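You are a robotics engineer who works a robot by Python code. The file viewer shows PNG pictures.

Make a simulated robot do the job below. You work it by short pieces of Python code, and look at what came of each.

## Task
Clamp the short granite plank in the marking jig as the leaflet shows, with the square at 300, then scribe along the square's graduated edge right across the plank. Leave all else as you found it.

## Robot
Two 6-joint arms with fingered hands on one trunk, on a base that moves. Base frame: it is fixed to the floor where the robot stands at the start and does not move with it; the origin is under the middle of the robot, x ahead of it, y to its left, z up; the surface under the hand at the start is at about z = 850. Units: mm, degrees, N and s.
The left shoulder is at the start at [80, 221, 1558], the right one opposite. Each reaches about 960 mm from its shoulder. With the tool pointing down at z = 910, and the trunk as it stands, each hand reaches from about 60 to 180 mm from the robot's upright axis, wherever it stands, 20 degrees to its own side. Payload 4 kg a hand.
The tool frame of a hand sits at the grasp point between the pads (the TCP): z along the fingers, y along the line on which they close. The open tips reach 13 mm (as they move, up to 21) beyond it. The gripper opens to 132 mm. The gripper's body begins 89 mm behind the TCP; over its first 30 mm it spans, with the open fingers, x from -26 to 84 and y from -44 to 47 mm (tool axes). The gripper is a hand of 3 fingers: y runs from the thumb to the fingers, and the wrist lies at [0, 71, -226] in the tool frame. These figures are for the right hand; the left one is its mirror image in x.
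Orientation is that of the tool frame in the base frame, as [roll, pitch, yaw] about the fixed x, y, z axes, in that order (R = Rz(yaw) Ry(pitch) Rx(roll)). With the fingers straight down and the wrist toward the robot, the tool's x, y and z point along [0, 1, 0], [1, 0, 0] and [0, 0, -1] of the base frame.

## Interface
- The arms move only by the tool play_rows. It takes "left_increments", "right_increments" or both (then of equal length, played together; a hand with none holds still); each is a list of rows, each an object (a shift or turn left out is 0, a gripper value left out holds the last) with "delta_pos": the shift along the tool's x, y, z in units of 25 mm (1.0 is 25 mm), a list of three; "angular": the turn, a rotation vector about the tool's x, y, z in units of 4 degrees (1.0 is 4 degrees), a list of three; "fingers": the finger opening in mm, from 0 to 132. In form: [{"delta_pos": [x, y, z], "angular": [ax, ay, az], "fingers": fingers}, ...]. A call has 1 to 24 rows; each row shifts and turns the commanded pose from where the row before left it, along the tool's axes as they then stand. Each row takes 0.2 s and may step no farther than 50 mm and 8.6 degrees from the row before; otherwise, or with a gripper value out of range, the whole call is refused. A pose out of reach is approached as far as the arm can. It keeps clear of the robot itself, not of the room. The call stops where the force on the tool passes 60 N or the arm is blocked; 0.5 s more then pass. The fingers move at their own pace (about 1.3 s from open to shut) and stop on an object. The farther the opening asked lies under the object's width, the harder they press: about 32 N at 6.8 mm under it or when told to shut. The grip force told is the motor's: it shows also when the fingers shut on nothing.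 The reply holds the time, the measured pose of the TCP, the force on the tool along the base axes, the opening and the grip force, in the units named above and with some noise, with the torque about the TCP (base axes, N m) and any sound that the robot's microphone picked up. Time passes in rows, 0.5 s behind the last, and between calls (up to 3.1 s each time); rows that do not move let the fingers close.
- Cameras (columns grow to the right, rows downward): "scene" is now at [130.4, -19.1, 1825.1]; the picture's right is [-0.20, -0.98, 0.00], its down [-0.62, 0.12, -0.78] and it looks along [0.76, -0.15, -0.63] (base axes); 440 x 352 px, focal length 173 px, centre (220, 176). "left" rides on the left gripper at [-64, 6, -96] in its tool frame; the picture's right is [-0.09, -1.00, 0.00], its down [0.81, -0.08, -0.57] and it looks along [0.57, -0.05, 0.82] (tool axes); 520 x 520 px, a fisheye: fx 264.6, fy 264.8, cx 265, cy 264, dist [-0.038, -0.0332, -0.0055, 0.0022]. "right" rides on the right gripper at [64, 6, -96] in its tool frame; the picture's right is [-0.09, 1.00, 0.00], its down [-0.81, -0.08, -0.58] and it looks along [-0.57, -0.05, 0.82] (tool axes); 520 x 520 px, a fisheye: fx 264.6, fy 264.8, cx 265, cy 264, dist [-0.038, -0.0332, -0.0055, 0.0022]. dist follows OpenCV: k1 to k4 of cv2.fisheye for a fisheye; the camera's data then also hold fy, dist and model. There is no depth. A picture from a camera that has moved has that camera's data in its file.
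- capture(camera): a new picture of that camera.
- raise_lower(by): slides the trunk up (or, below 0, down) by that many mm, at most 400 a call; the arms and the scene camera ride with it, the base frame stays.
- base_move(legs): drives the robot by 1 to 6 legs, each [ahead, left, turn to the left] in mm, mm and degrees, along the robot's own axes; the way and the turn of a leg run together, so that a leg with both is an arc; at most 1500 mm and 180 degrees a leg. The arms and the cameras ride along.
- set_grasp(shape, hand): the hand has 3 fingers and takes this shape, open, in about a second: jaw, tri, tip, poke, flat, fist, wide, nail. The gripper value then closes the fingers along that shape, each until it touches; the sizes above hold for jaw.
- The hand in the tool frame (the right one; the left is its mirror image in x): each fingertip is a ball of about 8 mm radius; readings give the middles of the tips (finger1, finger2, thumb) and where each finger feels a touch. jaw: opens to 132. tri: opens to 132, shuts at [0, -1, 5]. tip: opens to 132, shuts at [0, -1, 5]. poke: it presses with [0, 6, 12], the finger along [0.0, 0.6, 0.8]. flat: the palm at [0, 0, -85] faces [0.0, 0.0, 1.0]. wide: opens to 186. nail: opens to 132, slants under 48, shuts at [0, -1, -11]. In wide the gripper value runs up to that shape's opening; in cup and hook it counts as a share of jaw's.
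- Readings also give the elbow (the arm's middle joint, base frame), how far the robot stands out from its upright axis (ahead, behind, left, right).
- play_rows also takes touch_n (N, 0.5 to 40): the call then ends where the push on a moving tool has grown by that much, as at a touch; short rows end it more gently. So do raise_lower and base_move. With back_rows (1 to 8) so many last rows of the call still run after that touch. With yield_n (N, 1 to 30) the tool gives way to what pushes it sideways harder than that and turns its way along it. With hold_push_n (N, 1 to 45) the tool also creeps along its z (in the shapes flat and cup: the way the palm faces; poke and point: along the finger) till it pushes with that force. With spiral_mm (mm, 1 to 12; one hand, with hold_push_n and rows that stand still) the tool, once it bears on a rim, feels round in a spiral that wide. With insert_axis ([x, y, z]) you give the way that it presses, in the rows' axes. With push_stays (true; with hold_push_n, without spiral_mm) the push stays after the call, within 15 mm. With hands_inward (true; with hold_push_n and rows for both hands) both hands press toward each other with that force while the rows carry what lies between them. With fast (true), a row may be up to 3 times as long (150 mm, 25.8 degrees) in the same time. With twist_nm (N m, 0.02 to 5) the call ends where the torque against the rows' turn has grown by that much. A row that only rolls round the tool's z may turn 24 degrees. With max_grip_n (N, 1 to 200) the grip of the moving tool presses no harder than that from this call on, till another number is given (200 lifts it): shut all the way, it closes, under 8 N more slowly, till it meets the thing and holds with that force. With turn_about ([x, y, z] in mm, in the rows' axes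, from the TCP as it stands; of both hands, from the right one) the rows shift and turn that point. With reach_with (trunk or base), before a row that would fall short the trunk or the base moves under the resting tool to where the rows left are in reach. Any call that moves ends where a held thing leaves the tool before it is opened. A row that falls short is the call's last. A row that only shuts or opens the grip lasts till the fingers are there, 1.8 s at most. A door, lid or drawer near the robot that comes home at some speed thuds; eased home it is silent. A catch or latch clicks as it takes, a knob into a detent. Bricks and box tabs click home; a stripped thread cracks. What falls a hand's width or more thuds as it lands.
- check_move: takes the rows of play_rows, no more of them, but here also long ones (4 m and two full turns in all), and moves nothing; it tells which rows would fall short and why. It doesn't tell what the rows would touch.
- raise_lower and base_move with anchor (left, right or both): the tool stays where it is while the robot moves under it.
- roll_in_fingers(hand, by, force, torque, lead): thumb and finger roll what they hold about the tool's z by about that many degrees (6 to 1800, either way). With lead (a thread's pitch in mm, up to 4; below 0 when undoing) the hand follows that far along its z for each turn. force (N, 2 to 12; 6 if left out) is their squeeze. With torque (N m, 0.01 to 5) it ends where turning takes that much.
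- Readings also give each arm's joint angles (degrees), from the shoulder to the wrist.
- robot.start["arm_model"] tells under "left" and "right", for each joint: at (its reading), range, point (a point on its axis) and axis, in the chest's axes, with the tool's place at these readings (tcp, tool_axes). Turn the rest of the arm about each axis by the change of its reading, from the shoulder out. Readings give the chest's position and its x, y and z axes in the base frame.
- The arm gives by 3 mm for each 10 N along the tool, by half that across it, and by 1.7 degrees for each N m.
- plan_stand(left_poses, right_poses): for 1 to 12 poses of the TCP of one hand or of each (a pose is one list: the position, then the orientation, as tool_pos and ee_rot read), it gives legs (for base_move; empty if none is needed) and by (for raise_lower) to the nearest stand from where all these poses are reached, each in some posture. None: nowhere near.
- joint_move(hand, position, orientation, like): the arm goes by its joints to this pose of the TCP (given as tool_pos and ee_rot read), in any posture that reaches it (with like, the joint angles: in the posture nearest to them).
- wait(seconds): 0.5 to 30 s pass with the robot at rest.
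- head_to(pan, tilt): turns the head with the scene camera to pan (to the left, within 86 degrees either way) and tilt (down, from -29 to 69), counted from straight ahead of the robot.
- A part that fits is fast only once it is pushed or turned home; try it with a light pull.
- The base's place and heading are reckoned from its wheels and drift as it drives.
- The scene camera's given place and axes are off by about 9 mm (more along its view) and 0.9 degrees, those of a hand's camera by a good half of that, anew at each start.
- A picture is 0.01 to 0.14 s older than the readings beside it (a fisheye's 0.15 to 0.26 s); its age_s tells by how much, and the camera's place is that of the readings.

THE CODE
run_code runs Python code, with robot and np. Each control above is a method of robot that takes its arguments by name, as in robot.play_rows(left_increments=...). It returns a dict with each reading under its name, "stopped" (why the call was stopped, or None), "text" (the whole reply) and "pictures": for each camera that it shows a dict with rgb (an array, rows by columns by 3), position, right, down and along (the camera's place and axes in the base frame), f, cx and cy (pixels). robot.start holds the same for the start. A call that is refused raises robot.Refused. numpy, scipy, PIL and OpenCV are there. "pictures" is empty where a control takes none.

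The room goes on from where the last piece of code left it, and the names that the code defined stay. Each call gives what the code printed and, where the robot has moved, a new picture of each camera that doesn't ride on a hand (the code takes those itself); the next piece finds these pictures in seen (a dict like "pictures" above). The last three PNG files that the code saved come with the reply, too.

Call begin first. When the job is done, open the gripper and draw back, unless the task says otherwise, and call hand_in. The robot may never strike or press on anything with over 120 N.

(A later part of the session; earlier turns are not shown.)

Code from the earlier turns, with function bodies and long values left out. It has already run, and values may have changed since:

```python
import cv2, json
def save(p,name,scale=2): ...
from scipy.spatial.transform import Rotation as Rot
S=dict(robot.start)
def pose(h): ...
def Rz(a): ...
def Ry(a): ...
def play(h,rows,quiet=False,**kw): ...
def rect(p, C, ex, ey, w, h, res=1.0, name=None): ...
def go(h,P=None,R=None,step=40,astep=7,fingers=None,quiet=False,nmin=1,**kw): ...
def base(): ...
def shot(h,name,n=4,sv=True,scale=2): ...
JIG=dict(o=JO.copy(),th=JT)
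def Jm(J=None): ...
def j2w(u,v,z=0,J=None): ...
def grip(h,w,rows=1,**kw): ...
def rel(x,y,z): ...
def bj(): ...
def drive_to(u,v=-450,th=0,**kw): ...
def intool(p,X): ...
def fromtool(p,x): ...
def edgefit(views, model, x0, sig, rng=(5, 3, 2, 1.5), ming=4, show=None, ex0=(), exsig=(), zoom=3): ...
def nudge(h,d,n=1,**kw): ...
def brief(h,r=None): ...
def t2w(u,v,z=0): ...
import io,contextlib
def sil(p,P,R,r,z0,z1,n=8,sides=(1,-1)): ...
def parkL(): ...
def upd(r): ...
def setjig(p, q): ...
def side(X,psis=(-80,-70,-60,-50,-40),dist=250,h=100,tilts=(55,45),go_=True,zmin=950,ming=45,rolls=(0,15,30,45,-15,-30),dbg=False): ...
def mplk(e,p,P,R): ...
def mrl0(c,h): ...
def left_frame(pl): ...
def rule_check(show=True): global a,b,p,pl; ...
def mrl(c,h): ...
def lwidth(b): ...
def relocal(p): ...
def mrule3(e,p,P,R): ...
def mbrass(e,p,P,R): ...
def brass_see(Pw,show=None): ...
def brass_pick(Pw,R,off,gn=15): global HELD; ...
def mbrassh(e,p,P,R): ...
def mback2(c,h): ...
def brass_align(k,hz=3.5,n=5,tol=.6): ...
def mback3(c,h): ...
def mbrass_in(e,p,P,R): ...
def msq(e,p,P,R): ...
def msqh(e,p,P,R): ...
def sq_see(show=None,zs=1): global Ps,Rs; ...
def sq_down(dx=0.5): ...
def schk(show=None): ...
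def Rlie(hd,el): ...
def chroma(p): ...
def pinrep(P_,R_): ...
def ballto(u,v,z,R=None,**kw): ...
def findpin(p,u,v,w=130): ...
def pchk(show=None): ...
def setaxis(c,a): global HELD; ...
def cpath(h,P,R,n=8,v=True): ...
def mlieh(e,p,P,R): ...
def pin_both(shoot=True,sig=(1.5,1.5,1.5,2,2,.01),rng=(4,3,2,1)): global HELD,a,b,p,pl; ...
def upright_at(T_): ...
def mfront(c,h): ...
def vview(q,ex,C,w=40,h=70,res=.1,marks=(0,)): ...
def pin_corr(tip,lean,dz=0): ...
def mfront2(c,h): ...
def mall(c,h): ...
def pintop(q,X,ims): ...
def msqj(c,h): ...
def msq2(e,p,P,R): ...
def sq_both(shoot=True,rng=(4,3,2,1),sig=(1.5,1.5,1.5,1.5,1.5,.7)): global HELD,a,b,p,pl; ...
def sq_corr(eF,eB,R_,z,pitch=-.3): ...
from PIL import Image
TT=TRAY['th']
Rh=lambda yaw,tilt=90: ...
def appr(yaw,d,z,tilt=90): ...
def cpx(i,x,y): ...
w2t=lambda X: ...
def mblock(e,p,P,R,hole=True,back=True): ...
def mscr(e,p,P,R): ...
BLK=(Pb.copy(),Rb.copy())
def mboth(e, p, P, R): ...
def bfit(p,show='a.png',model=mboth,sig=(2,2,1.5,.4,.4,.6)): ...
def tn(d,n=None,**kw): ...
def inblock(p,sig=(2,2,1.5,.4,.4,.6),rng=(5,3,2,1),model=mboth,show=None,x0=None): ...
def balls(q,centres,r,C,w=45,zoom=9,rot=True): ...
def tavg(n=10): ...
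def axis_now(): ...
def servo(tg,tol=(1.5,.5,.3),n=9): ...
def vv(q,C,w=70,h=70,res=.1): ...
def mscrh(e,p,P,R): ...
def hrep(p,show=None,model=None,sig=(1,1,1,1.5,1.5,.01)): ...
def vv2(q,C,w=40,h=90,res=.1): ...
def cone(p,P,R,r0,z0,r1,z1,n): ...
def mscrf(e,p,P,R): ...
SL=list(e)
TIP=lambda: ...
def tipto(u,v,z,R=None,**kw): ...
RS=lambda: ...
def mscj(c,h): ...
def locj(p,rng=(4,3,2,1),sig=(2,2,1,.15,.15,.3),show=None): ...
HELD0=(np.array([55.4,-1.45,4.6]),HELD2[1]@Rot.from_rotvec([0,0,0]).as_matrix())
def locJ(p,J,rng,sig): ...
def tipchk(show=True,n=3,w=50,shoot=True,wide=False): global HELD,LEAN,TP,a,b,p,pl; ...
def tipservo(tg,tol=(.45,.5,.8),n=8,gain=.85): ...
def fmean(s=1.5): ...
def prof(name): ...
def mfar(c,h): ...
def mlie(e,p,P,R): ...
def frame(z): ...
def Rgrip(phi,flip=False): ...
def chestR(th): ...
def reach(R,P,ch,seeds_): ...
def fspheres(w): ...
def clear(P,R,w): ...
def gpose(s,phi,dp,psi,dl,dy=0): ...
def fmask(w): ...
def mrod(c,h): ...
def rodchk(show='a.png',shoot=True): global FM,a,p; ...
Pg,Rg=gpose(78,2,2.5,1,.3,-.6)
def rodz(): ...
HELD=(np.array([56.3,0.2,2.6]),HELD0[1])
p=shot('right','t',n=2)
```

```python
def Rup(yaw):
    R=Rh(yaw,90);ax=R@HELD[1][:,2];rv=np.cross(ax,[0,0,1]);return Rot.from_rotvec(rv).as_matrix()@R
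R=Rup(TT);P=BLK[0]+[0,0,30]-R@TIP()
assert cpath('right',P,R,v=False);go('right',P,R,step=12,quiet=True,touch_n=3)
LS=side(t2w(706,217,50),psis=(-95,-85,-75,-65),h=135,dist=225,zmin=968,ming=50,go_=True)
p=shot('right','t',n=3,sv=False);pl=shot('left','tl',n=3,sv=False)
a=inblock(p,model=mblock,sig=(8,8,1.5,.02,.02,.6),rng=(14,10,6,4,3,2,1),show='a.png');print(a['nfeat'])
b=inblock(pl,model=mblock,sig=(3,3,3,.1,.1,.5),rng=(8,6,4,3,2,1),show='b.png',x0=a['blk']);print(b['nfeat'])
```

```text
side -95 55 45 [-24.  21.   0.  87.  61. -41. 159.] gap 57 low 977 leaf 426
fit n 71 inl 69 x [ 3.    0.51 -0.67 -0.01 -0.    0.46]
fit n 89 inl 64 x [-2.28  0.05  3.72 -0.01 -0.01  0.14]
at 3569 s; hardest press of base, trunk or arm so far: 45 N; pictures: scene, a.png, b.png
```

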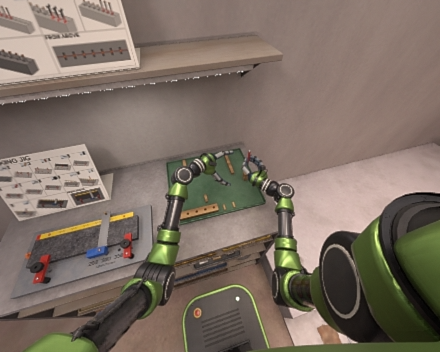

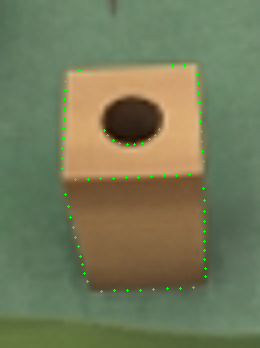

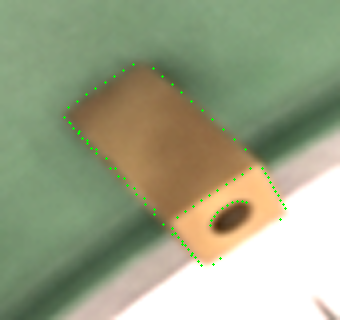

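```python
BLK=a['blk'];BLKL=b['blk']
def inschk(show=True,shoot=True,model=None,blkmodel=None):
    global p,pl,a,b,TP,LEAN,HNEW,BLK,BLKL
    if shoot: p=shot('right','t',n=3,sv=False);pl=shot('left','tl',n=3,sv=False)
    a=inblock(p,model=blkmodel or mblock,sig=(2,2,1,.01,.01,.1),rng=(5,3,2,1),x0=BLK);b=inblock(pl,model=blkmodel or mblock,sig=(1,1,1,.01,.01,.1),rng=(3,2,1),x0=BLKL)
    P0,R0=fromtool(a,HELD[0]),a['tool'][1]@HELD[1]
    with contextlib.redirect_stdout(io.StringIO()) as o: P,R,e=edgefit([a,b],model or mscrf,(P0,R0),(1,1.5,1,1.5,1.5,.01),rng=(5,4,3,2,1),ming=3,show='b.png' if show==2 else None)
    H=HNEW=(intool(a,P),a['tool'][1].T@R);ax=H[1][:,2];TP=P-R[:,2]*133.7;LEAN=np.degrees(R[:2,2])
    print(a['nfeat'][6:17],'/',b['nfeat'][6:17],'/',o.getvalue().split(' x ')[0][6:],'| tip',TP.round(1),'lean',LEAN.round(1),'| grip y,z',(H[0]-ax*H[0][0]/ax[0])[1:].round(1),'top x',H[0][0].round(1),'deg',np.degrees(ax[1:]).round(1),'F',(BLK[1].T@np.array(S['right_force'])).round(1))
    if show: Image.fromarray(np.hstack([vv2(q,np.array([0,0,20.]),40,70) for q in (b,a)])).save('a.png')
def inscorr(z,step=2.,**kw):
    P0,R0=pose('right');M=BLK[1];Tw=P0+R0@(HNEW[0]-HNEW[1][:,2]*133.7);rv=np.array([LEAN[1],-LEAN[0],0]);dR=Rot.from_rotvec(M@rv,degrees=True).as_matrix()
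    return go('right',Tw+dR@(P0-Tw)+M@np.array([-TP[0],-TP[1],z-TP[2]]),dR@R0,step=step,astep=.7,quiet=True,touch_n=2,**kw)
inschk(shoot=False,show=2);HELD=HNEW
inscorr(8);inschk(show=2)
```

```text
71 inl 69 x / 89 inl 63 x / 174 inl 154 | tip [-0.9  1.5 32.2] lean [-0.4  0.1] | grip y,z [0.3 4.8] top x 55.2 deg [-0.8  2. ] F [ 0.8 -0.3  0.1]
71 inl 70 x / 88 inl 66 x / 183 inl 176 | tip [-1.6 -1.   7.2] lean [-0.6  1. ] | grip y,z [0.6 4.5] top x 55.0 deg [-1.5  3. ] F [-0.  -0.3 -1.1]
at 3576 s; hardest press of base, trunk or arm so far: 45 N; pictures: scene, b.png, a.png
```

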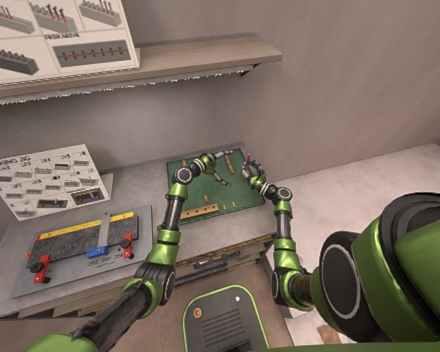

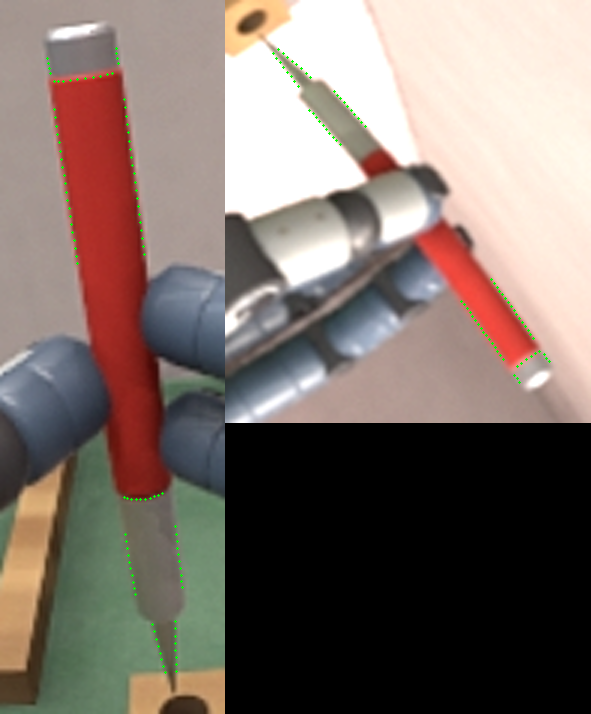

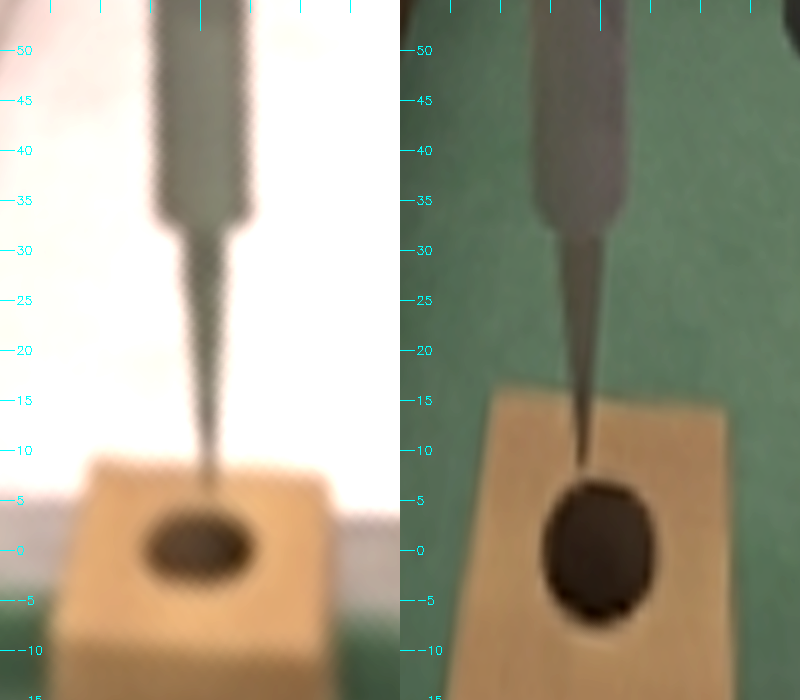

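```python
HELD=HNEW
def mscr2(e,p,P,R): return np.vstack([mscrh((),p,P,R),sil(p,P,R,SL[0],-84,-102,10)])
inscorr(-21,step=2.5)
for i in range(5):
    inschk(show=False,model=mscr2);HELD=HNEW
    off=TP[:2]+27*np.radians(LEAN)
    if np.abs(off).max()<.55: break
    inscorr(-22)
inschk(shoot=False,model=mscr2)
```

```text
71 inl 64 x / 88 inl 61 x / 149 inl 143 | tip [ -1.8   0.5 -21. ] lean [1.  0.2] | grip y,z [0.4 4.3] top x 55.0 deg [-0.6  3.3] F [ 0.2 -0.2 -1.4]
71 inl 65 x / 88 inl 67 x / 147 inl 141 | tip [  0.7  -0.  -22.5] lean [-0.2 -0.6] | grip y,z [0.4 4.2] top x 55.1 deg [-0.7  2.7] F [-0.5  0.4 -0.7]
71 inl 68 x / 88 inl 60 x / 150 inl 143 | tip [  0.3   0.  -22. ] lean [-0.4 -0.1] | grip y,z [0.3 4.4] top x 55.0 deg [-1.2  2.8] F [ 0.1  0.7 -0.9]
71 inl 68 x / 88 inl 60 x / 150 inl 142 | tip [  0.3   0.  -22. ] lean [-0.4 -0.1] | grip y,z [0.3 4.4] top x 55.0 deg [-1.2  2.8] F [ 0.1  0.7 -0.9]
at 3590 s; hardest press of base, trunk or arm so far: 45 N; pictures: scene, a.png
```

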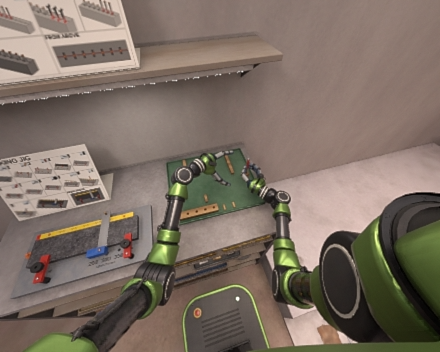

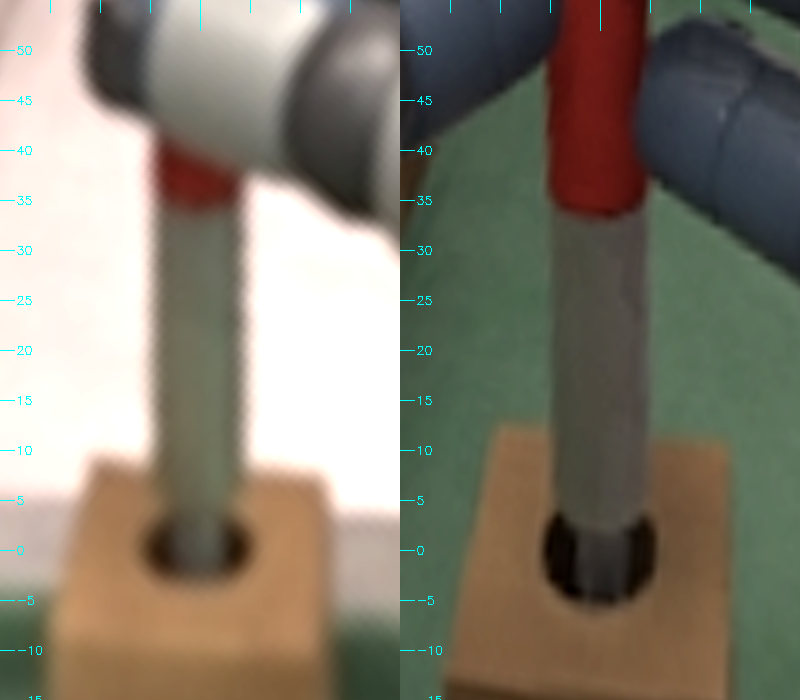

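```python
r=nudge('right',np.array([0,0,-14.]),10,quiet=True,touch_n=2);print(r['stopped']);inschk(show=False,model=mscr2);HELD=HNEW
if not r['stopped']:
    r=nudge('right',np.array([0,0,-12.]),8,quiet=True,touch_n=2);print(r['stopped']);inschk(model=mscrh);HELD=HNEW
tavg(4)
```

```text
> stopped in row 8 (right hand): the force on the tool changed by as much as was asked; the commanded pose now lies on the row's line, as far along as the tool got
stopped in row 8 (right hand): the force on the tool changed by as much as was asked; the commanded pose now lies on the row's line, as far along as the tool got
71 inl 64 x / 88 inl 66 x / 147 inl 141 | tip [  1.5   0.3 -28.6] lean [-1.3  0.1] | grip y,z [0.4 3.9] top x 55.3 deg [-1.8  2.9] F [0.5 0.1 1.4]
touch [[10.7, 5.0, 4.0], [-12.4, 6.2, 4.2], [0.2, -3.9, 4.0]] 4 
tips  [[11.7, 10.4, 4.6], [-12.0, 11.0, 3.6], [-0.1, -11.1, 3.5]] 
F [-0.2   0.3   0.82 -0.02 -0.01  0.01] w 6.4
at 3597 s; hardest press of base, trunk or arm so far: 45 N; pictures: scene
```

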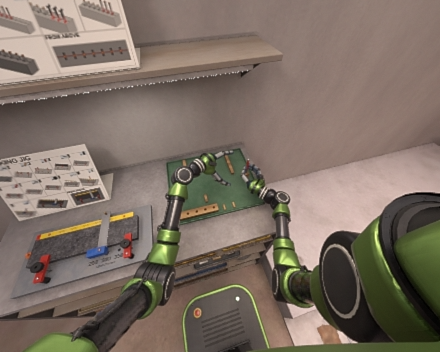

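```python
for k in range(4):
    for i in range(4):
        off=TP[:2]+27*np.radians(LEAN)
        if np.abs(off).max()<.45 and TP[2]>-27.5: break
        nudge('right',BLK[1]@np.r_[-off*.9,-26.3-TP[2]],1,quiet=True);inschk(show=False,model=mscr2);HELD=HNEW
    r=nudge('right',np.array([0,0,-8.]),8,quiet=True,touch_n=2);inschk(show=False,model=mscr2);HELD=HNEW
    if TP[2]<-31: break
```

```text
71 inl 68 x / 88 inl 66 x / 151 inl 145 | tip [ -0.8   0.4 -27. ] lean [-0.7 -0.3] | grip y,z [0.3 3.9] top x 55.2 deg [-1.4  2.5] F [ 0.2 -0.1 -0.4]
71 inl 68 x / 86 inl 62 x / 151 inl 138 | tip [  0.4   1.2 -25.6] lean [-0.6 -0.8] | grip y,z [0.3 4. ] top x 55.2 deg [-1.4  2. ] F [ 0.3  0.2 -0.2]
71 inl 69 x / 86 inl 64 x / 146 inl 142 | tip [  0.7  -0.  -26.1] lean [-1.  -0.7] | grip y,z [0.6 4.1] top x 55.1 deg [-1.8  2. ] F [ 0.1 -0.5 -0.6]
   > stopped in row 6 (right hand): the force on the tool changed by as much as was asked; the commanded pose now lies on the row's line, as far along as the tool got
71 inl 63 x / 88 inl 65 x / 146 inl 137 | tip [ -0.8  -1.2 -28.6] lean [-0.1 -0.1] | grip y,z [0.4 4.1] top x 55.2 deg [-0.9  2.7] F [-0.5  0.3  0.4]
71 inl 67 x / 88 inl 66 x / 149 inl 139 | tip [  1.2  -0.8 -26.3] lean [-0.6 -0.3] | grip y,z [0.4 4.3] top x 55.1 deg [-1.3  2.5] F [-0.9  0.1 -0.6]
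71 inl 67 x / 88 inl 63 x / 150 inl 144 | tip [ -0.9   1.  -26.5] lean [-0.  -0.4] | grip y,z [0.2 4.5] top x 55.0 deg [-0.8  2.4] F [-0.8 -0.1 -0.3]
71 inl 65 x / 88 inl 68 x / 149 inl 145 | tip [ -1.1   0.  -26.9] lean [ 0.3 -0.5] | grip y,z [0.2 4.2] top x 55.1 deg [-0.5  2.3] F [-0.   0.3 -1. ]
71 inl 65 x / 88 inl 63 x / 151 inl 151 | tip [ -0.1  -0.5 -26.7] lean [0.3 0.1] | grip y,z [0.1 4.2] top x 55.0 deg [-0.5  2.8] F [-0.3 -0.3 -2. ]
71 inl 66 x / 88 inl 64 x / 141 inl 133 | tip [ -1.1  -0.8 -34.2] lean [1.2 0.1] | grip y,z [0.2 4.4] top x 55.1 deg [0.5 2.8] F [-0.5 -0.3 -1.2]
at 3632 s; hardest press of base, trunk or arm so far: 45 N; pictures: scene
```

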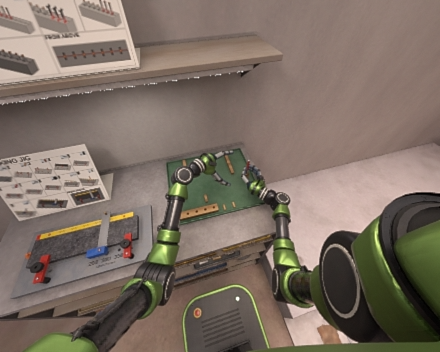

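```python
r=nudge('right',np.array([0,0,-12.]),8,quiet=True,touch_n=2);print(r['stopped'])
r=nudge('right',np.array([0,0,-6.]),10,quiet=True,touch_n=1.5);print(r['stopped']);inschk(show=False,model=mscrh,blkmodel=mblock);HELD=HNEW;tavg(4)
def push(n,rows=8,d=(0,0,0),**kw):
    P,R=pose('right');ax=R.T@np.array([0,0,-1.])
    return play('right',[{'delta_pos':list(map(float,R.T@np.array(d,float)/25/rows))}]*rows,quiet=True,hold_push_n=n,insert_axis=list(map(float,ax)),**kw)
grip('right',0,3,max_grip_n=30,quiet=True);tavg(4);inschk(show=False,model=mscrh);HELD=HNEW
r=push(4);print([l for l in r['text'].split('\n') if 'push' in l or 'right_force' in l]);tavg(4);inschk(show=False,model=mscrh);HELD=HNEW
```

```text
None
None
67 inl 58 x / 80 inl 55 x / 109 inl 103 | tip [ -0.2  -0.9 -50.9] lean [-0.1  0.3] | grip y,z [0.2 4.5] top x 55.1 deg [-0.9  3. ] F [ 0.9  0.  -1.3]
touch [[10.8, 5.0, 5.3], [-12.2, 4.8, 4.8], [0.2, -4.2, 5.3]] 4 
tips  [[11.7, 10.4, 4.6], [-12.6, 10.8, 5.6], [-0.3, -10.6, 4.3]] 
F [ 0.25 -0.15 -0.65 -0.01  0.    0.01] w 4.6
touch [[11.2, 6.4, 4.0], [-11.8, 6.0, 4.2], [0.1, -3.4, 4.0]] 4 
tips  [[11.7, 10.4, 4.6], [-12.6, 10.8, 5.6], [-0.3, -8.3, 3.0]] 
F [ 0.4   0.23 -0.7   0.01 -0.02 -0.01] w 5.8
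67 inl 56 x / 81 inl 60 x / 111 inl 102 | tip [  0.7  -0.3 -51.1] lean [-0.3 -0.5] | grip y,z [0.9 3.7] top x 55.1 deg [-1.   2.3] F [ 0.4  1.1 -0.7]
['right_force: [1.3, -0.7, 3.5]']
touch [[11.0, 5.6, 3.9], [-12.1, 6.0, 3.9], [0.4, -4.1, 4.0]] 4 
tips  [[11.7, 10.4, 4.6], [-12.6, 10.8, 5.6], [-0.3, -8.3, 3.0]] 
F [ 0.6  -0.9   4.12 -0.01 -0.02 -0.01] w 5.7
67 inl 55 x / 80 inl 59 x / 105 inl 100 | tip [  1.1  -0.7 -52. ] lean [-0.5 -0.4] | grip y,z [0.8 4. ] top x 55.3 deg [-1.1  2.7] F [-0.   0.7  4.7]
at 3654 s; hardest press of base, trunk or arm so far: 45 N; pictures: scene
```

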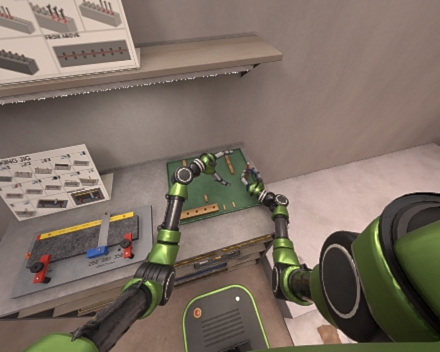

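```python
for n in (8,12):
    r=push(n,10);print(n,r['stopped'],[l for l in r['text'].split('\n') if 'right_force' in l or 'right_tool_pos' in l]);tavg(4);inschk(show=False,model=mscrh);HELD=HNEW
    if S['right_grip_width']<2.5: break
r=nudge('right',np.array([0,0,5.]),3,quiet=True);tavg(4);inschk(show=False,model=mscrh);HELD=HNEW
```

```text
8 None ['right_tool_pos: [620.8, -569.4, 936.4]', 'right_force: [0.4, -0.8, 7.0]']
touch [[10.8, 5.0, 4.1], [-12.3, 5.8, 4.0], [-0.0, -3.8, 4.2]] 4 
tips  [[12.2, 10.2, 3.9], [-11.4, 10.9, 3.6], [-0.1, -10.6, 4.1]] 
F [ 0.53 -0.2   7.6  -0.03 -0.01 -0.  ] w 5.8
66 inl 58 x / 79 inl 57 x / 109 inl 106 | tip [  1.   -0.7 -52.3] lean [-0.5 -0.2] | grip y,z [0.6 3.8] top x 55.5 deg [-1.1  3.1] F [0.3 0.7 7.3]
12 None ['right_tool_pos: [622.4, -570.4, 934.7]', 'right_force: [1.2, -0.6, 12.0]']
touch [[11.1, 5.3, 3.9], [-12.0, 6.2, 4.2], [0.0, -4.0, 4.1]] 4 
tips  [[12.2, 10.2, 3.9], [-11.4, 10.9, 3.6], [-0.1, -10.6, 4.1]] 
F [ 0.42 -0.75 11.62 -0.03 -0.06 -0.01] w 6.0
65 inl 57 x / 76 inl 56 x / 107 inl 104 | tip [  1.   -0.8 -52.3] lean [-0.6  0.1] | grip y,z [0.3 3.6] top x 55.7 deg [-1.1  3.4] F [ 0.6  0.4 10.3]
touch [[11.1, 5.3, 4.1], [-12.0, 5.2, 4.4], [0.0, -3.6, 4.0]] 4 
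tips  [[12.2, 10.2, 3.9], [-12.5, 10.3, 4.0], [-0.1, -10.6, 4.1]] 
F [ 0.57  0.05  2.92 -0.02 -0.03 -0.  ] w 5.4
65 inl 56 x / 80 inl 58 x / 107 inl 104 | tip [  1.1  -0.5 -52.3] lean [-0.6 -0.4] | grip y,z [0.3 4. ] top x 55.3 deg [-1.3  2.6] F [-0.1 -0.2  2.6]
at 3674 s; hardest press of base, trunk or arm so far: 45 N; pictures: scene
```

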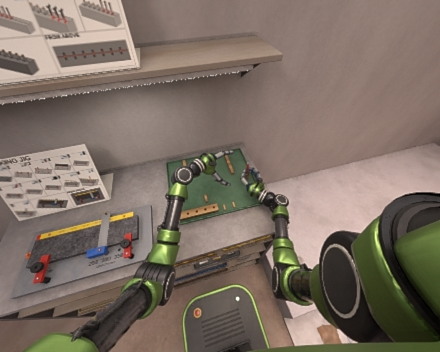

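```python
r=nudge('right',np.array([0,0,17.]),8,quiet=True);inschk(show=False,model=mscr2);HELD=HNEW;Fb=tavg(4)
M=BLK[1]
for i in range(5):
    r=nudge('right',M@np.array([0,1.5,0.]),3,quiet=True);upd(robot.wait(seconds=2));F=M.T@np.array(S['right_force']);print('F',F.round(1),'T',(M.T@np.array(S['right_torque'])).round(3),S['right_touch'])
    inschk(show=False,model=mscr2);HELD=HNEW
    if abs(F[1])>3 or abs(np.degrees(HELD[1][2,2]))>8: break
```

```text
71 inl 66 x / 88 inl 61 x / 144 inl 130 | tip [  0.5  -0.  -37.6] lean [ 0.1 -0.8] | grip y,z [0.2 3.4] top x 55.3 deg [-0.6  1.9] F [-0.5  0.  -0.2]
touch [[11.2, 4.9, 4.0], [-12.0, 4.7, 3.8], [0.1, -3.6, 4.1]] 4 
tips  [[12.2, 10.2, 3.9], [-12.5, 10.3, 4.0], [-0.1, -10.6, 4.1]] 
F [ 0.05  0.25 -0.5   0.    0.    0.01] w 5.7
F [-0.1 -0.3 -1. ] T [ 0.01  0.02 -0.02] [[10.7, 5.2, 4.1], [-11.9, 5.4, 4.2], [0.7, -4.5, 4.7]]
71 inl 70 x / 87 inl 63 x / 140 inl 131 | tip [  0.   -0.4 -36.9] lean [ 0.1 -0.1] | grip y,z [0.2 3.4] top x 55.2 deg [-0.6  2.6] F [-0.3 -1.  -0.3]
F [ 0.2 -1.   0.2] T [-0.03 -0.05  0.01] [[11.1, 4.5, 3.2], [-11.7, 6.3, 4.3], [-0.2, -4.2, 4.3]]
71 inl 68 x / 85 inl 60 x / 141 inl 132 | tip [  0.6   0.5 -37.2] lean [-0.1  0.7] | grip y,z [0.3 3.5] top x 55.1 deg [-0.8  3.3] F [ 0.1 -0.6 -0.2]
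F [ 1.  -1.6  0.2] T [-0.06 -0.01 -0.01] [[12.1, 4.7, 3.7], [-11.6, 6.0, 4.3], [0.6, -4.1, 4.2]]
71 inl 67 x / 88 inl 65 x / 145 inl 126 | tip [  0.7  -0.9 -36.8] lean [-0.2  2.6] | grip y,z [0.3 3.7] top x 54.9 deg [-0.9  5.3] F [-0.3 -1.5 -0.9]
F [-0.1 -1.3 -0.1] T [-0.1  -0.01  0.01] [[11.8, 4.6, 4.3], [-12.3, 6.0, 4.1], [-0.7, -4.8, 3.5]]
71 inl 66 x / 88 inl 64 x / 144 inl 130 | tip [  0.5  -2.  -35.7] lean [0.1 4.4] | grip y,z [0.6 3.6] top x 54.8 deg [-0.6  7. ] F [ 1.  -1.6 -0.2]
F [ 0.  -3.1 -0.8] T [-0.12 -0.03  0.02] [[10.7, 5.0, 5.1], [-12.6, 6.1, 3.0], [-0.2, -3.5, 3.9]]
71 inl 64 x / 88 inl 64 x / 145 inl 122 | tip [  0.7  -2.7 -35.5] lean [-0.2  5.4] | grip y,z [0.6 3.7] top x 54.7 deg [-0.7  8.1] F [ 0.6 -2.1  0.3]
at 3711 s; hardest press of base, trunk or arm so far: 45 N; pictures: scene
```

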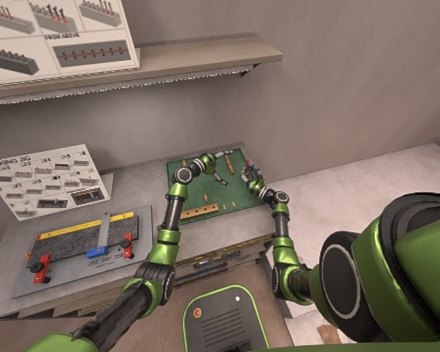

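```python
for i in range(8):
    r=nudge('right',M@np.array([0,-1.7,0.]),3,quiet=True);upd(robot.wait(seconds=2));F=M.T@np.array(S['right_force']);print('F',F.round(1),'T',(M.T@np.array(S['right_torque'])).round(3),S['right_touch'])
    inschk(show=False,model=mscr2);HELD=HNEW
    if F[1]>2.3 or np.degrees(HELD[1][2,2])<-2.5: break
```

```text
F [ 0.3 -2.2  0.2] T [-0.08 -0.02 -0.02] [[10.7, 5.5, 4.3], [-12.2, 5.7, 4.5], [0.1, -4.6, 4.3]]
71 inl 67 x / 88 inl 66 x / 140 inl 128 | tip [  0.3  -1.  -37.1] lean [0.1 2.8] | grip y,z [0.5 3.4] top x 55.0 deg [-0.6  5.5] F [ 0.6 -1.5 -0.2]
F [-2.3 -1.1  0.2] T [-0.03  0.09  0.01] [[12.4, 5.0, 3.7], [-12.1, 5.0, 3.9], [0.3, -3.6, 4.5]]
71 inl 65 x / 88 inl 62 x / 142 inl 136 | tip [  0.   -0.4 -37.6] lean [0.9 2.2] | grip y,z [0.5 2.9] top x 55.2 deg [0.1 4.8] F [-1.5 -1.1 -0.4]
F [-0.6  0.3 -1.3] T [0.01 0.03 0.03] [[11.5, 4.7, 4.2], [-12.2, 5.5, 4.2], [0.8, -3.3, 4.1]]
71 inl 63 x / 88 inl 67 x / 143 inl 130 | tip [  0.3   0.9 -38.5] lean [ 0.5 -0.1] | grip y,z [0.5 3. ] top x 55.3 deg [-0.2  2.5] F [-1.1 -0.4 -0.3]
F [-1.4 -0.2 -1.2] T [0.02 0.01 0.03] [[10.2, 5.3, 4.5], [-12.3, 5.1, 3.4], [0.7, -4.0, 4.1]]
71 inl 65 x / 88 inl 66 x / 142 inl 133 | tip [  0.4  -0.2 -37.5] lean [ 0.3 -0.6] | grip y,z [0.5 3.2] top x 55.3 deg [-0.5  2. ] F [-0.8 -0.3 -0.2]
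F [-1.4  0.8  0.1] T [0.07 0.05 0.05] [[11.8, 5.3, 4.5], [-11.9, 5.9, 3.8], [-0.2, -4.5, 3.6]]
71 inl 67 x / 88 inl 67 x / 139 inl 125 | tip [  0.3   0.3 -37.3] lean [ 0.3 -1.4] | grip y,z [0.4 3.5] top x 55.3 deg [-0.5  1.4] F [-1.9 -0.  -0.1]
F [-0.5  1.7 -0.7] T [0.08 0.02 0.  ] [[11.3, 4.7, 4.3], [-12.2, 6.2, 3.6], [-0.3, -4.4, 3.7]]
71 inl 69 x / 89 inl 63 x / 138 inl 124 | tip [  1.    1.9 -36.5] lean [-0.5 -4. ] | grip y,z [0.4 3.5] top x 55.2 deg [-1.3 -1.2] F [-0.5  3.  -0. ]
F [-0.   4.5 -0.6] T [0.12 0.04 0.04] [[10.6, 5.0, 4.0], [-12.0, 5.1, 4.0], [0.2, -4.3, 3.9]]
71 inl 65 x / 89 inl 65 x / 142 inl 127 | tip [  1.    2.9 -36.3] lean [-0.4 -5.5] | grip y,z [0.5 3.7] top x 55.2 deg [-1.1 -2.5] F [-1.2  5.  -0.4]
at 3752 s; hardest press of base, trunk or arm so far: 45 N; pictures: scene
```

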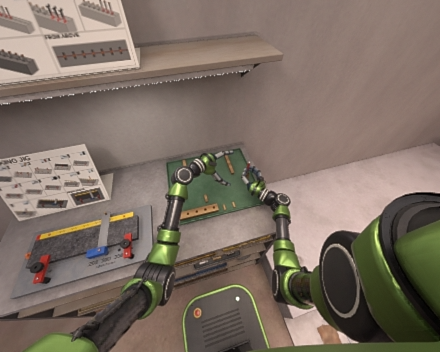

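```python
for i in range(4):
    d=np.array([-TP[0]*.5-np.radians(np.degrees(HELD[1][1,2])+.7)*42,np.radians(2.4-np.degrees(HELD[1][2,2]))*42*1.1,0]);print(d)
    if np.abs(d).max()<.7: break
    nudge('right',M@d,3,quiet=True);inschk(show=False,model=mscr2);HELD=HNEW
r=nudge('right',np.array([0,0,20.]),10,quiet=True,touch_n=4);print(r['stopped'])
r=nudge('right',np.array([0,0,45.]),10,quiet=True,touch_n=4);print(r['stopped'])
inschk(show=2);HELD=HNEW;inschk(show=2);HELD=HNEW;tavg(6);HELD0=HELD;print(HELD0[0],TIP())
```

```text
[-0.22  3.94  0.  ]
71 inl 66 x / 87 inl 66 x / 137 inl 127 | tip [  0.3   0.4 -36.9] lean [ 0.1 -1.7] | grip y,z [0.4 3.7] top x 55.2 deg [-0.6  1.2] F [ 0.   1.2 -0.8]
[-0.22  0.94  0.  ]
71 inl 67 x / 87 inl 65 x / 139 inl 130 | tip [ -0.3  -0.1 -37.2] lean [ 0.3 -0.9] | grip y,z [0.4 3.6] top x 55.2 deg [-0.4  1.9] F [-0.4 -0.2  0.4]
[-0.06  0.37  0.  ]
None
None
71 inl 70 x / 86 inl 69 x / 177 inl 157 | tip [-1.1 -2.1 28.1] lean [0.8 0.6] | grip y,z [0.6 4. ] top x 55.0 deg [0.1 3.4] F [ 0.3 -0.7 -0.7]
71 inl 69 x / 86 inl 69 x / 172 inl 157 | tip [-0.9 -1.9 28. ] lean [0.6 0.5] | grip y,z [0.5 4.1] top x 55.0 deg [-0.1  3.2] F [0.6 0.6 0. ]
touch [[11.1, 4.9, 4.3], [-12.1, 6.0, 4.0], [-0.2, -4.4, 4.2]] 6 
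tips  [[12.1, 10.2, 5.4], [-12.3, 11.2, 3.6], [-0.1, -10.6, 4.1]] 
F [ 0.1   0.05 -0.3   0.   -0.01 -0.01] w 5.5
[54.99  0.42  7.2 ] [-78.5    0.64  -0.33]
at 3774 s; hardest press of base, trunk or arm so far: 45 N; pictures: scene, b.png, a.png
```

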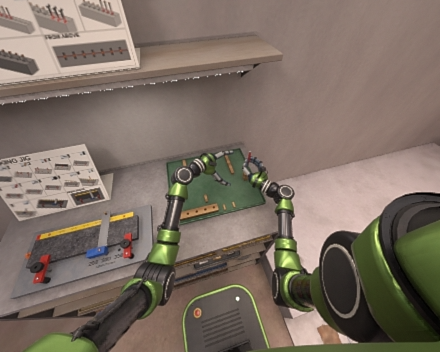

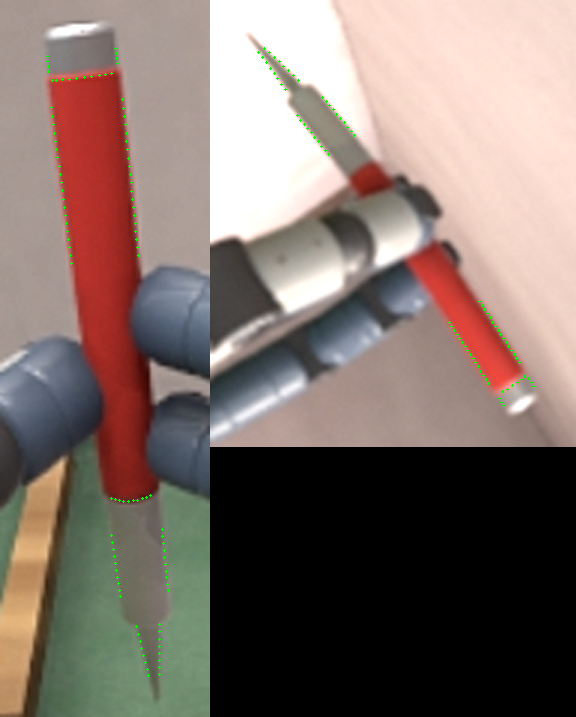

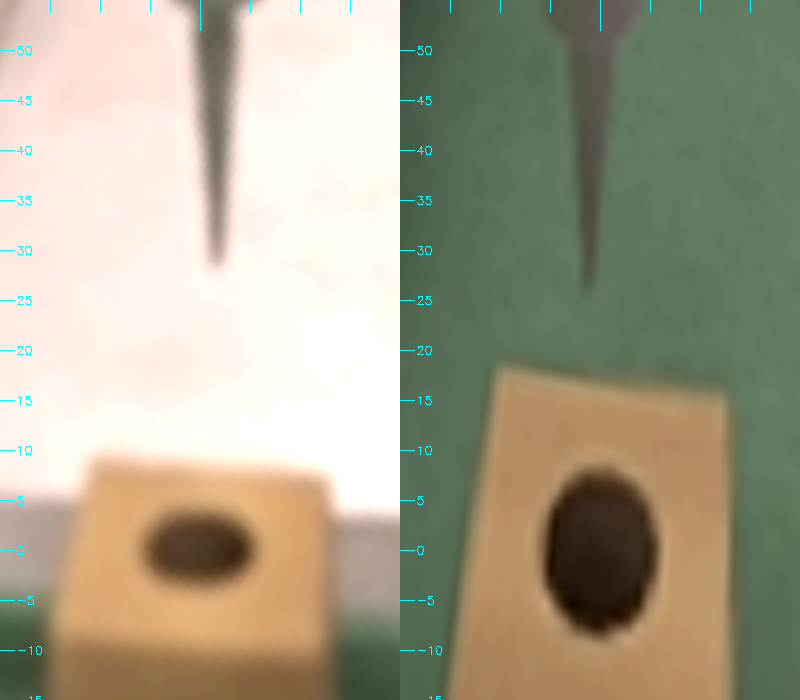

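```python
parkL()
r=nudge('right',np.array([0,0,60.]),4,quiet=True)
P=rel(600,-230,873+205);R=Rh(base()[2],80)
assert cpath('right',P,R,v=False);go('right',P,R,step=15,quiet=True)
drive_to(382,-560);drive_to(-170,-565);print(bj())
p=shot('right','t',n=3);hrep(p,model=mscrf);HELD=HELD0
```

```text
park low 975 leaf 157
base [ -91.  -136.5   -8.5] stop None
base [-22.7 397.7  -7.2] stop None
(array([-159.84, -571.58]), np.float64(1.3660050441773306))
top [55.37 -0.2   6.  ] at grip [0.   0.43 3.12] lean y,z deg [-0.65  2.98]
at 3792 s; hardest press of base, trunk or arm so far: 45 N; pictures: scene, t.png
```

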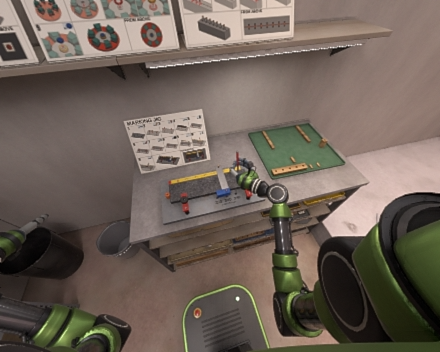

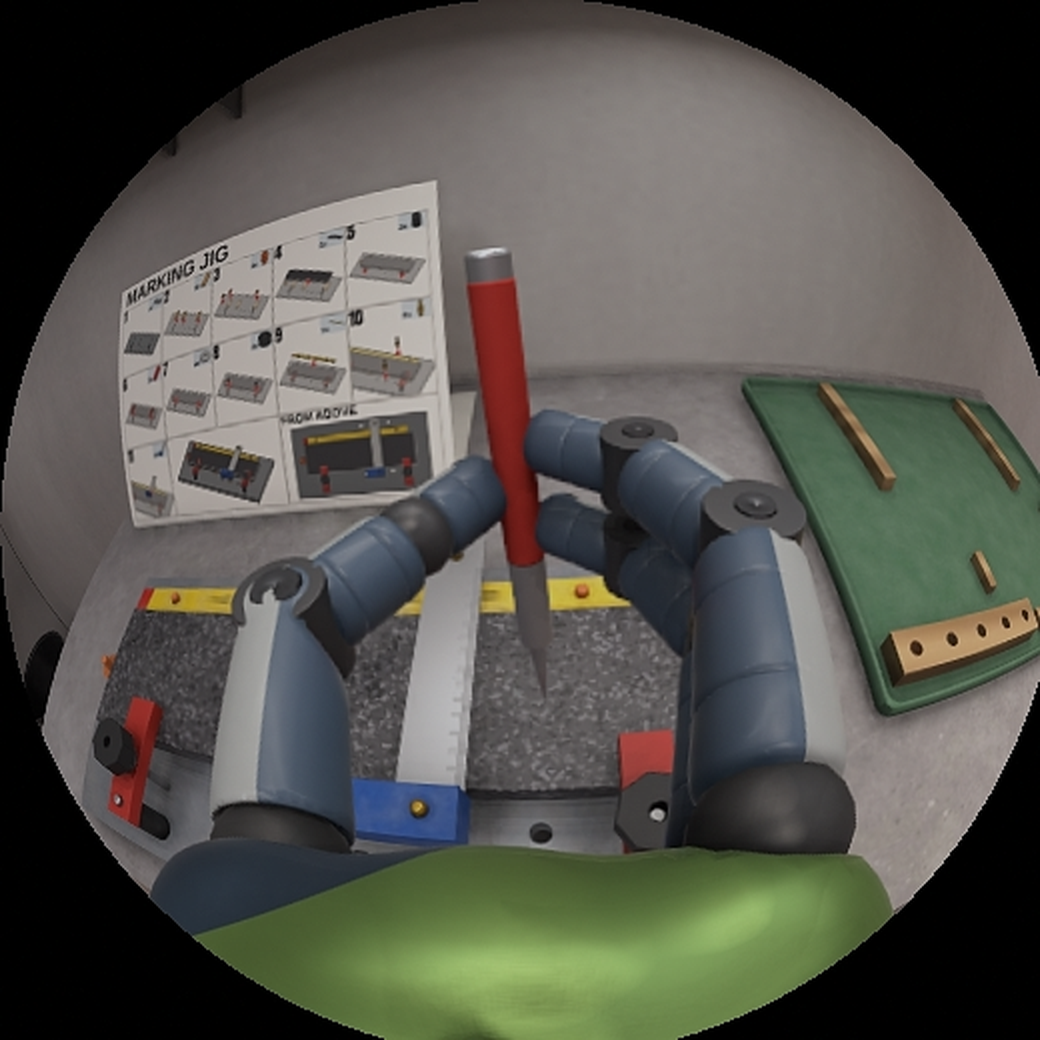

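```python
MK=np.zeros((520,520),np.uint8)
for poly in ([(510,455),(470,450),(405,492),(370,505),(300,552),(225,570),(215,640),(200,820),(150,880),(360,860),(356,680),(355,640),(425,585),(450,560),(510,520)],
             [(515,408),(680,410),(735,475),(810,490),(815,560),(852,740),(865,860),(660,860),(665,660),(595,595),(520,540)],
             [(458,240),(516,240),(556,600),(556,705),(534,705),(506,600)],[(100,900),(200,835),(860,835),(920,900),(920,1039),(100,1039)]):
    cv2.fillPoly(MK,[(np.array(poly)/2).astype(np.int32)],1)
MK=cv2.dilate(MK,np.ones((7,7),np.uint8))
a=locj(p,rng=(12,9,6,4,3,2,1),sig=(8,8,1.5,.002,.002,1),show='b.png');setjig(p,a);print(a['nfeat'],JIG)
RS=lambda:Rh(JIG['th'],77)@Rz(7)
tipto(23,60,85,step=12,touch_n=3)
res=side(j2w(18,70,45),psis=(-100,-90),h=125,dist=265,zmin=962)
p=shot('right','t',n=3);pl=shot('left','tl',n=3,sv=False)
a=locj(p,rng=(6,4,3,2,1),sig=(3,3,1.5,.002,.002,.4),show='a.png');setjig(p,a);print(a['nfeat'],JIG);JR=dict(o=JIG['o'].copy(),th=JIG['th']);JL=dict(o=JIG['o'].copy(),th=JIG['th'])
b=locJ(pl,JL,(8,6,4,3,2,1),(4,4,2,.1,.1,.3));print(b['nfeat'],JL)
tipchk(show=2)
```

```text
124 inl 94 {'o': array([519.55, 155.49, 871.75]), 'th': np.float64(-8.806521600285947)}
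  side -100 55 30 [ -6.  18.   0.  91.  65. -60. 166.] gap 84 low 980 leaf 221
90 inl 76 {'o': array([516.7 , 153.12, 873.7 ]), 'th': np.float64(-8.793285753792802)}
133 inl 97 {'o': array([521.18, 155.44, 873.51]), 'th': np.float64(-8.653269314208629)}
91 inl 68 / 128 inl 93 / 174 inl 151 | tip [24.3 59.8 81.8] rigid [23.4 61.2 81. ] lean u,v [ 6.3 15.5] | grip y,z [0.6 1.6] top x 55.7 deg [-0.7  2.5] F [-0.2 -0.5 -0.2] dJ [-0.   0.1  0.1]
at 3806 s; hardest press of base, trunk or arm so far: 45 N; pictures: scene, t.png, b.png, a.png
```

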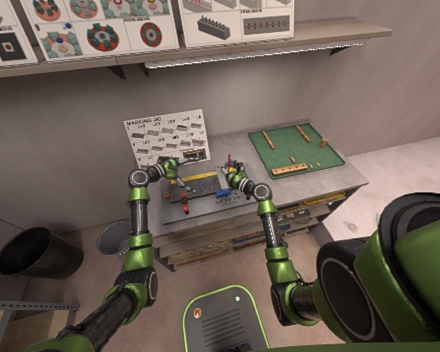

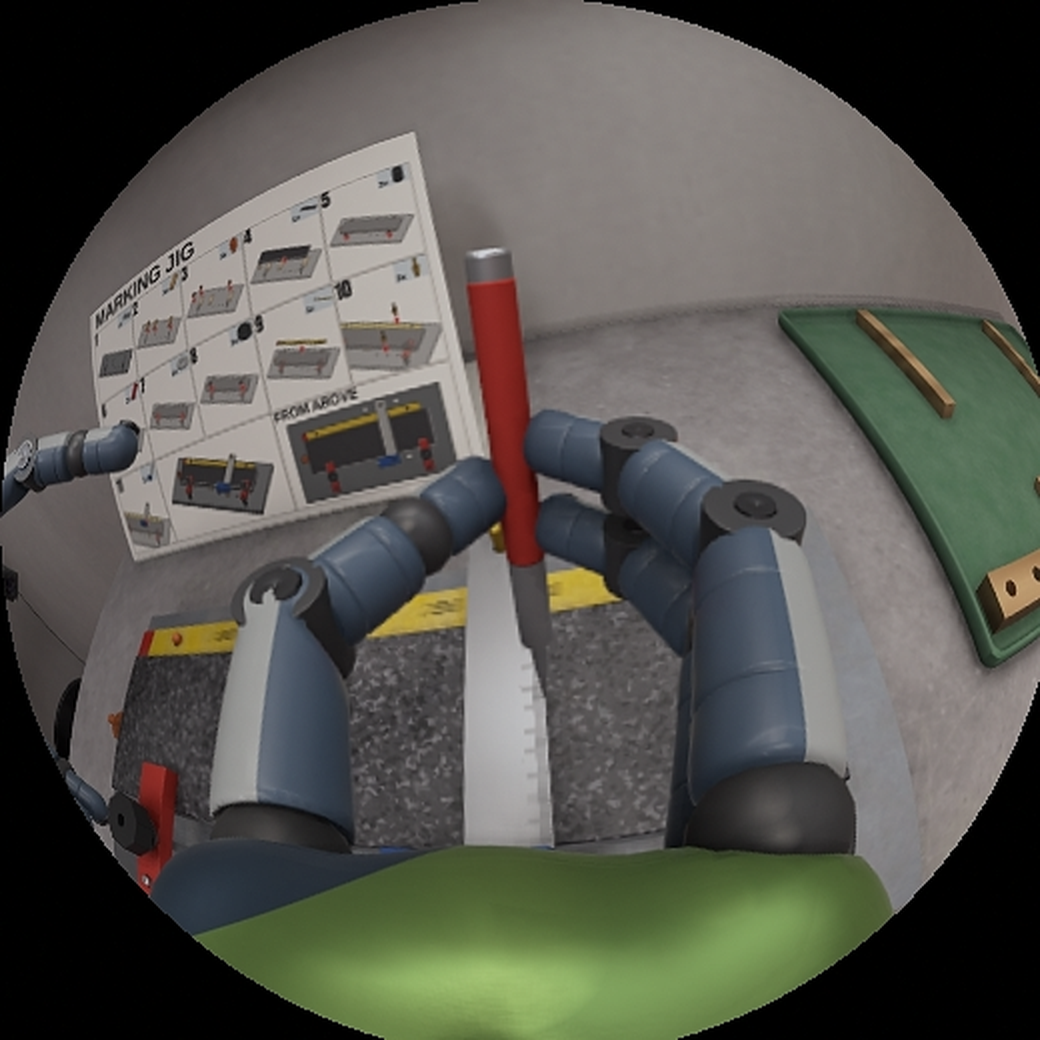

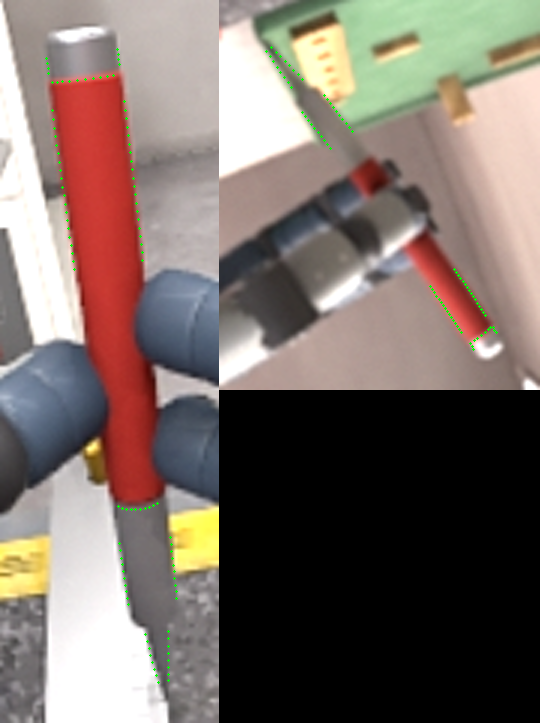

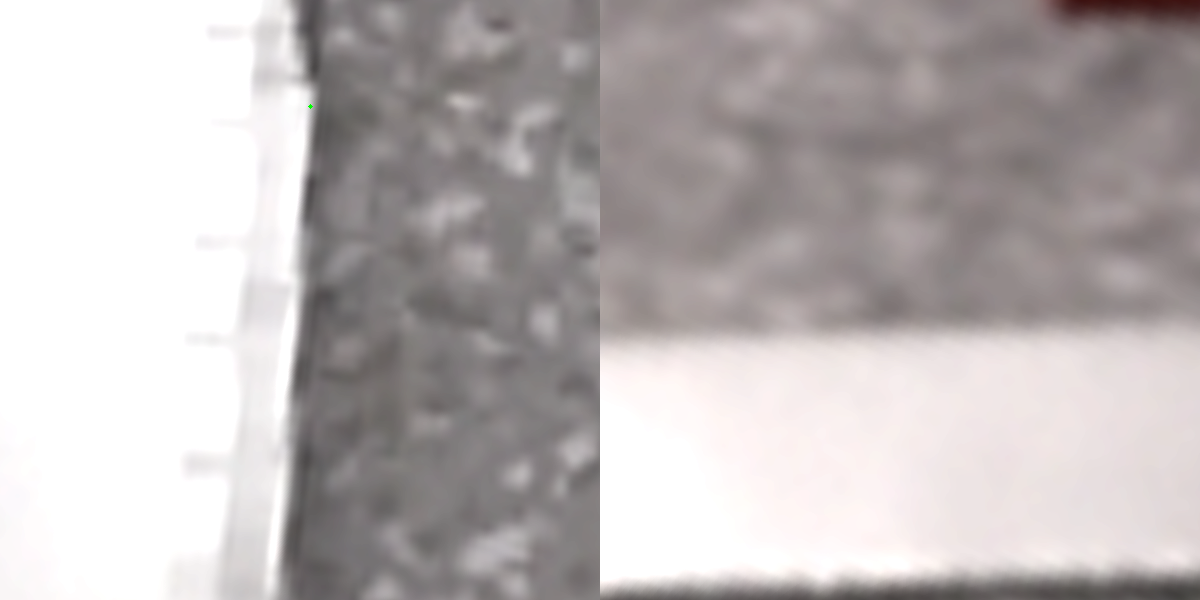

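```python
def tipchk(show=True,n=3,w=30,shoot=True,upd_=True):
    global p,pl,a,b,TP,LEAN,HNEW,HELD
    if shoot: p=shot('right','t',n=n,sv=False);pl=shot('left','tl',n=n,sv=False)
    F=Jm().T@np.array(S['right_force'])
    b=locJ(pl,JL,(4,3,2,1),(1.5,1.5,1,.1,.1,.1));J=dict(o=JR['o'].copy(),th=JR['th']);a=locJ(p,J,(5,3,2,1),(1.5,.001,1,.001,.001,.001))
    for it in range(2):
        P0,R0=fromtool(a,HELD[0]),a['tool'][1]@HELD[1]
        with contextlib.redirect_stdout(io.StringIO()) as o:
            P1,R1,e=edgefit([a],mscrh,(P0,R0),(1.5,.001,.7,.001,3,.001),rng=(6,4,3,2,1),ming=4) if it==0 else (P0,R0,0)
            Pl,Rl,e=edgefit([b],mscrf,(P1,R1),(.001,3,.001,3,.001,.001) if abs(R1[0,0])>.7 else (3,.001,.001,.001,3,.001),rng=(7,5,4,3,2,1),ming=3)
        Hl=(intool(a,Pl),a['tool'][1].T@Rl);ax=Hl[1][:,2];gz=(Hl[0]-ax*Hl[0][0]/ax[0])[2];dv=gz-4.0
        J['o']=J['o']-Jm(J)@np.array([0,dv,0]);a=locJ(p,J,(3,2,1),(1.5,.001,1,.001,.001,.001));HELD=(Hl[0]-[0,0,dv],Hl[1])
    P0,R0=fromtool(a,HELD[0]),a['tool'][1]@HELD[1]
    with contextlib.redirect_stdout(io.StringIO()) as o: P,R,e=edgefit([a,b],mscrf,(P0,R0),(1,1,.7,1.,1.,.001),rng=(3,2,1.5,1),ming=3,show='b.png' if show==2 else None)
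    H=HNEW=HELD=(intool(a,P),a['tool'][1].T@R);ax=H[1][:,2];TP=P-R[:,2]*133.7;LEAN=np.degrees(R[:2,2])
    print(a['nfeat'],'/',b['nfeat'],'/',o.getvalue().split(' x ')[0][6:],'| tip',TP.round(1),'rigid',fromtool(a,HELD0[0]-HELD0[1][:,2]*133.7).round(1),'lean',LEAN.round(1),'| grip',(H[0]-ax*H[0][0]/ax[0])[1:].round(1),'top x',H[0][0].round(1),'deg',np.degrees(ax[1:]).round(1),'F',F.round(1),'dJ',(Jm().T@(J['o']-JR['o'])).round(1),'w',S['right_grip_width'])
    if upd_: JR['o']=JR['o']*.5+J['o']*.5
    if show:
        C=np.array([18,TP[1],40.]);ims=[]
        for q in (a,b):
            d=C-np.array(q['position']);ex=np.cross(d,[0,0,1]) if q is b else np.array([1.,0,0]);ex=ex-d*(ex@d)/(d@d);ex/=np.linalg.norm(ex);ey=np.cross(ex,d);ey/=np.linalg.norm(ey)
            im=np.ascontiguousarray(np.clip(rect(q,C,ex,ey,w,w,w/600)*1.5,0,255).astype(np.uint8))
            c=np.array(q['position']);t=c+(TP-c)*(d@d)/((TP-c)@d)-C;cv2.circle(im,(int(300+t@ex*600/w),int(300-t@ey*600/w)),2,(0,255,0),-1);ims.append(im)
        Image.fromarray(np.hstack(ims)).save('a.png')
    return TP
HELD=HELD0;print((a['tool'][1]@HELD[1]).round(2))
tipchk(shoot=False,show=False);tipchk(shoot=False,show=False);HELD=HELD0
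tipto(22,118,55,step=8,touch_n=3);tipchk(show=False);HELD=HELD0
tipto(20.5,122,44,step=3,touch_n=2);tipchk(show=2,w=40)
```

```text
[[ 0.99 -0.02  0.12]
 [-0.02  0.96  0.28]
 [-0.12 -0.28  0.95]]
86 inl 63 / 128 inl 97 / 170 inl 140 | tip [24.8 59.5 83.7] rigid [24.1 59.5 83.6] lean [ 6.3 15.9] | grip [0.4 3.5] top x 55.2 deg [-0.7  2.9] F [ 0.2 -0.4 -0.8] dJ [-0.8  1.6 -2.5] w 5.8
86 inl 63 / 128 inl 94 / 170 inl 140 | tip [24.8 59.5 83.7] rigid [24.1 59.5 83.6] lean [ 6.3 15.9] | grip [0.4 3.5] top x 55.2 deg [-0.7  2.9] F [ 0.2 -0.4 -0.8] dJ [-0.4  0.8 -1.3] w 5.8
118 inl 80 / 127 inl 92 / 181 inl 164 | tip [ 22.3 120.7  54. ] rigid [ 21.5 120.3  54.1] lean [ 6.3 15.2] | grip [0.4 3.9] top x 55.2 deg [-0.7  2.8] F [-0.2 -0.   0.1] dJ [-1.5  0.6  0. ] w 5.8
114 inl 56 / 130 inl 96 / 179 inl 148 | tip [ 20.7 121.5  44.5] rigid [ 20.  121.2  44.7] lean [ 6.2 15.3] | grip [0.4 3.8] top x 55.0 deg [-0.7  2.9] F [ 0.1 -0.2 -0.8] dJ [-0.6  0.1  1.1] w 5.9
at 3817 s; hardest press of base, trunk or arm so far: 45 N; pictures: scene, b.png, a.png
```

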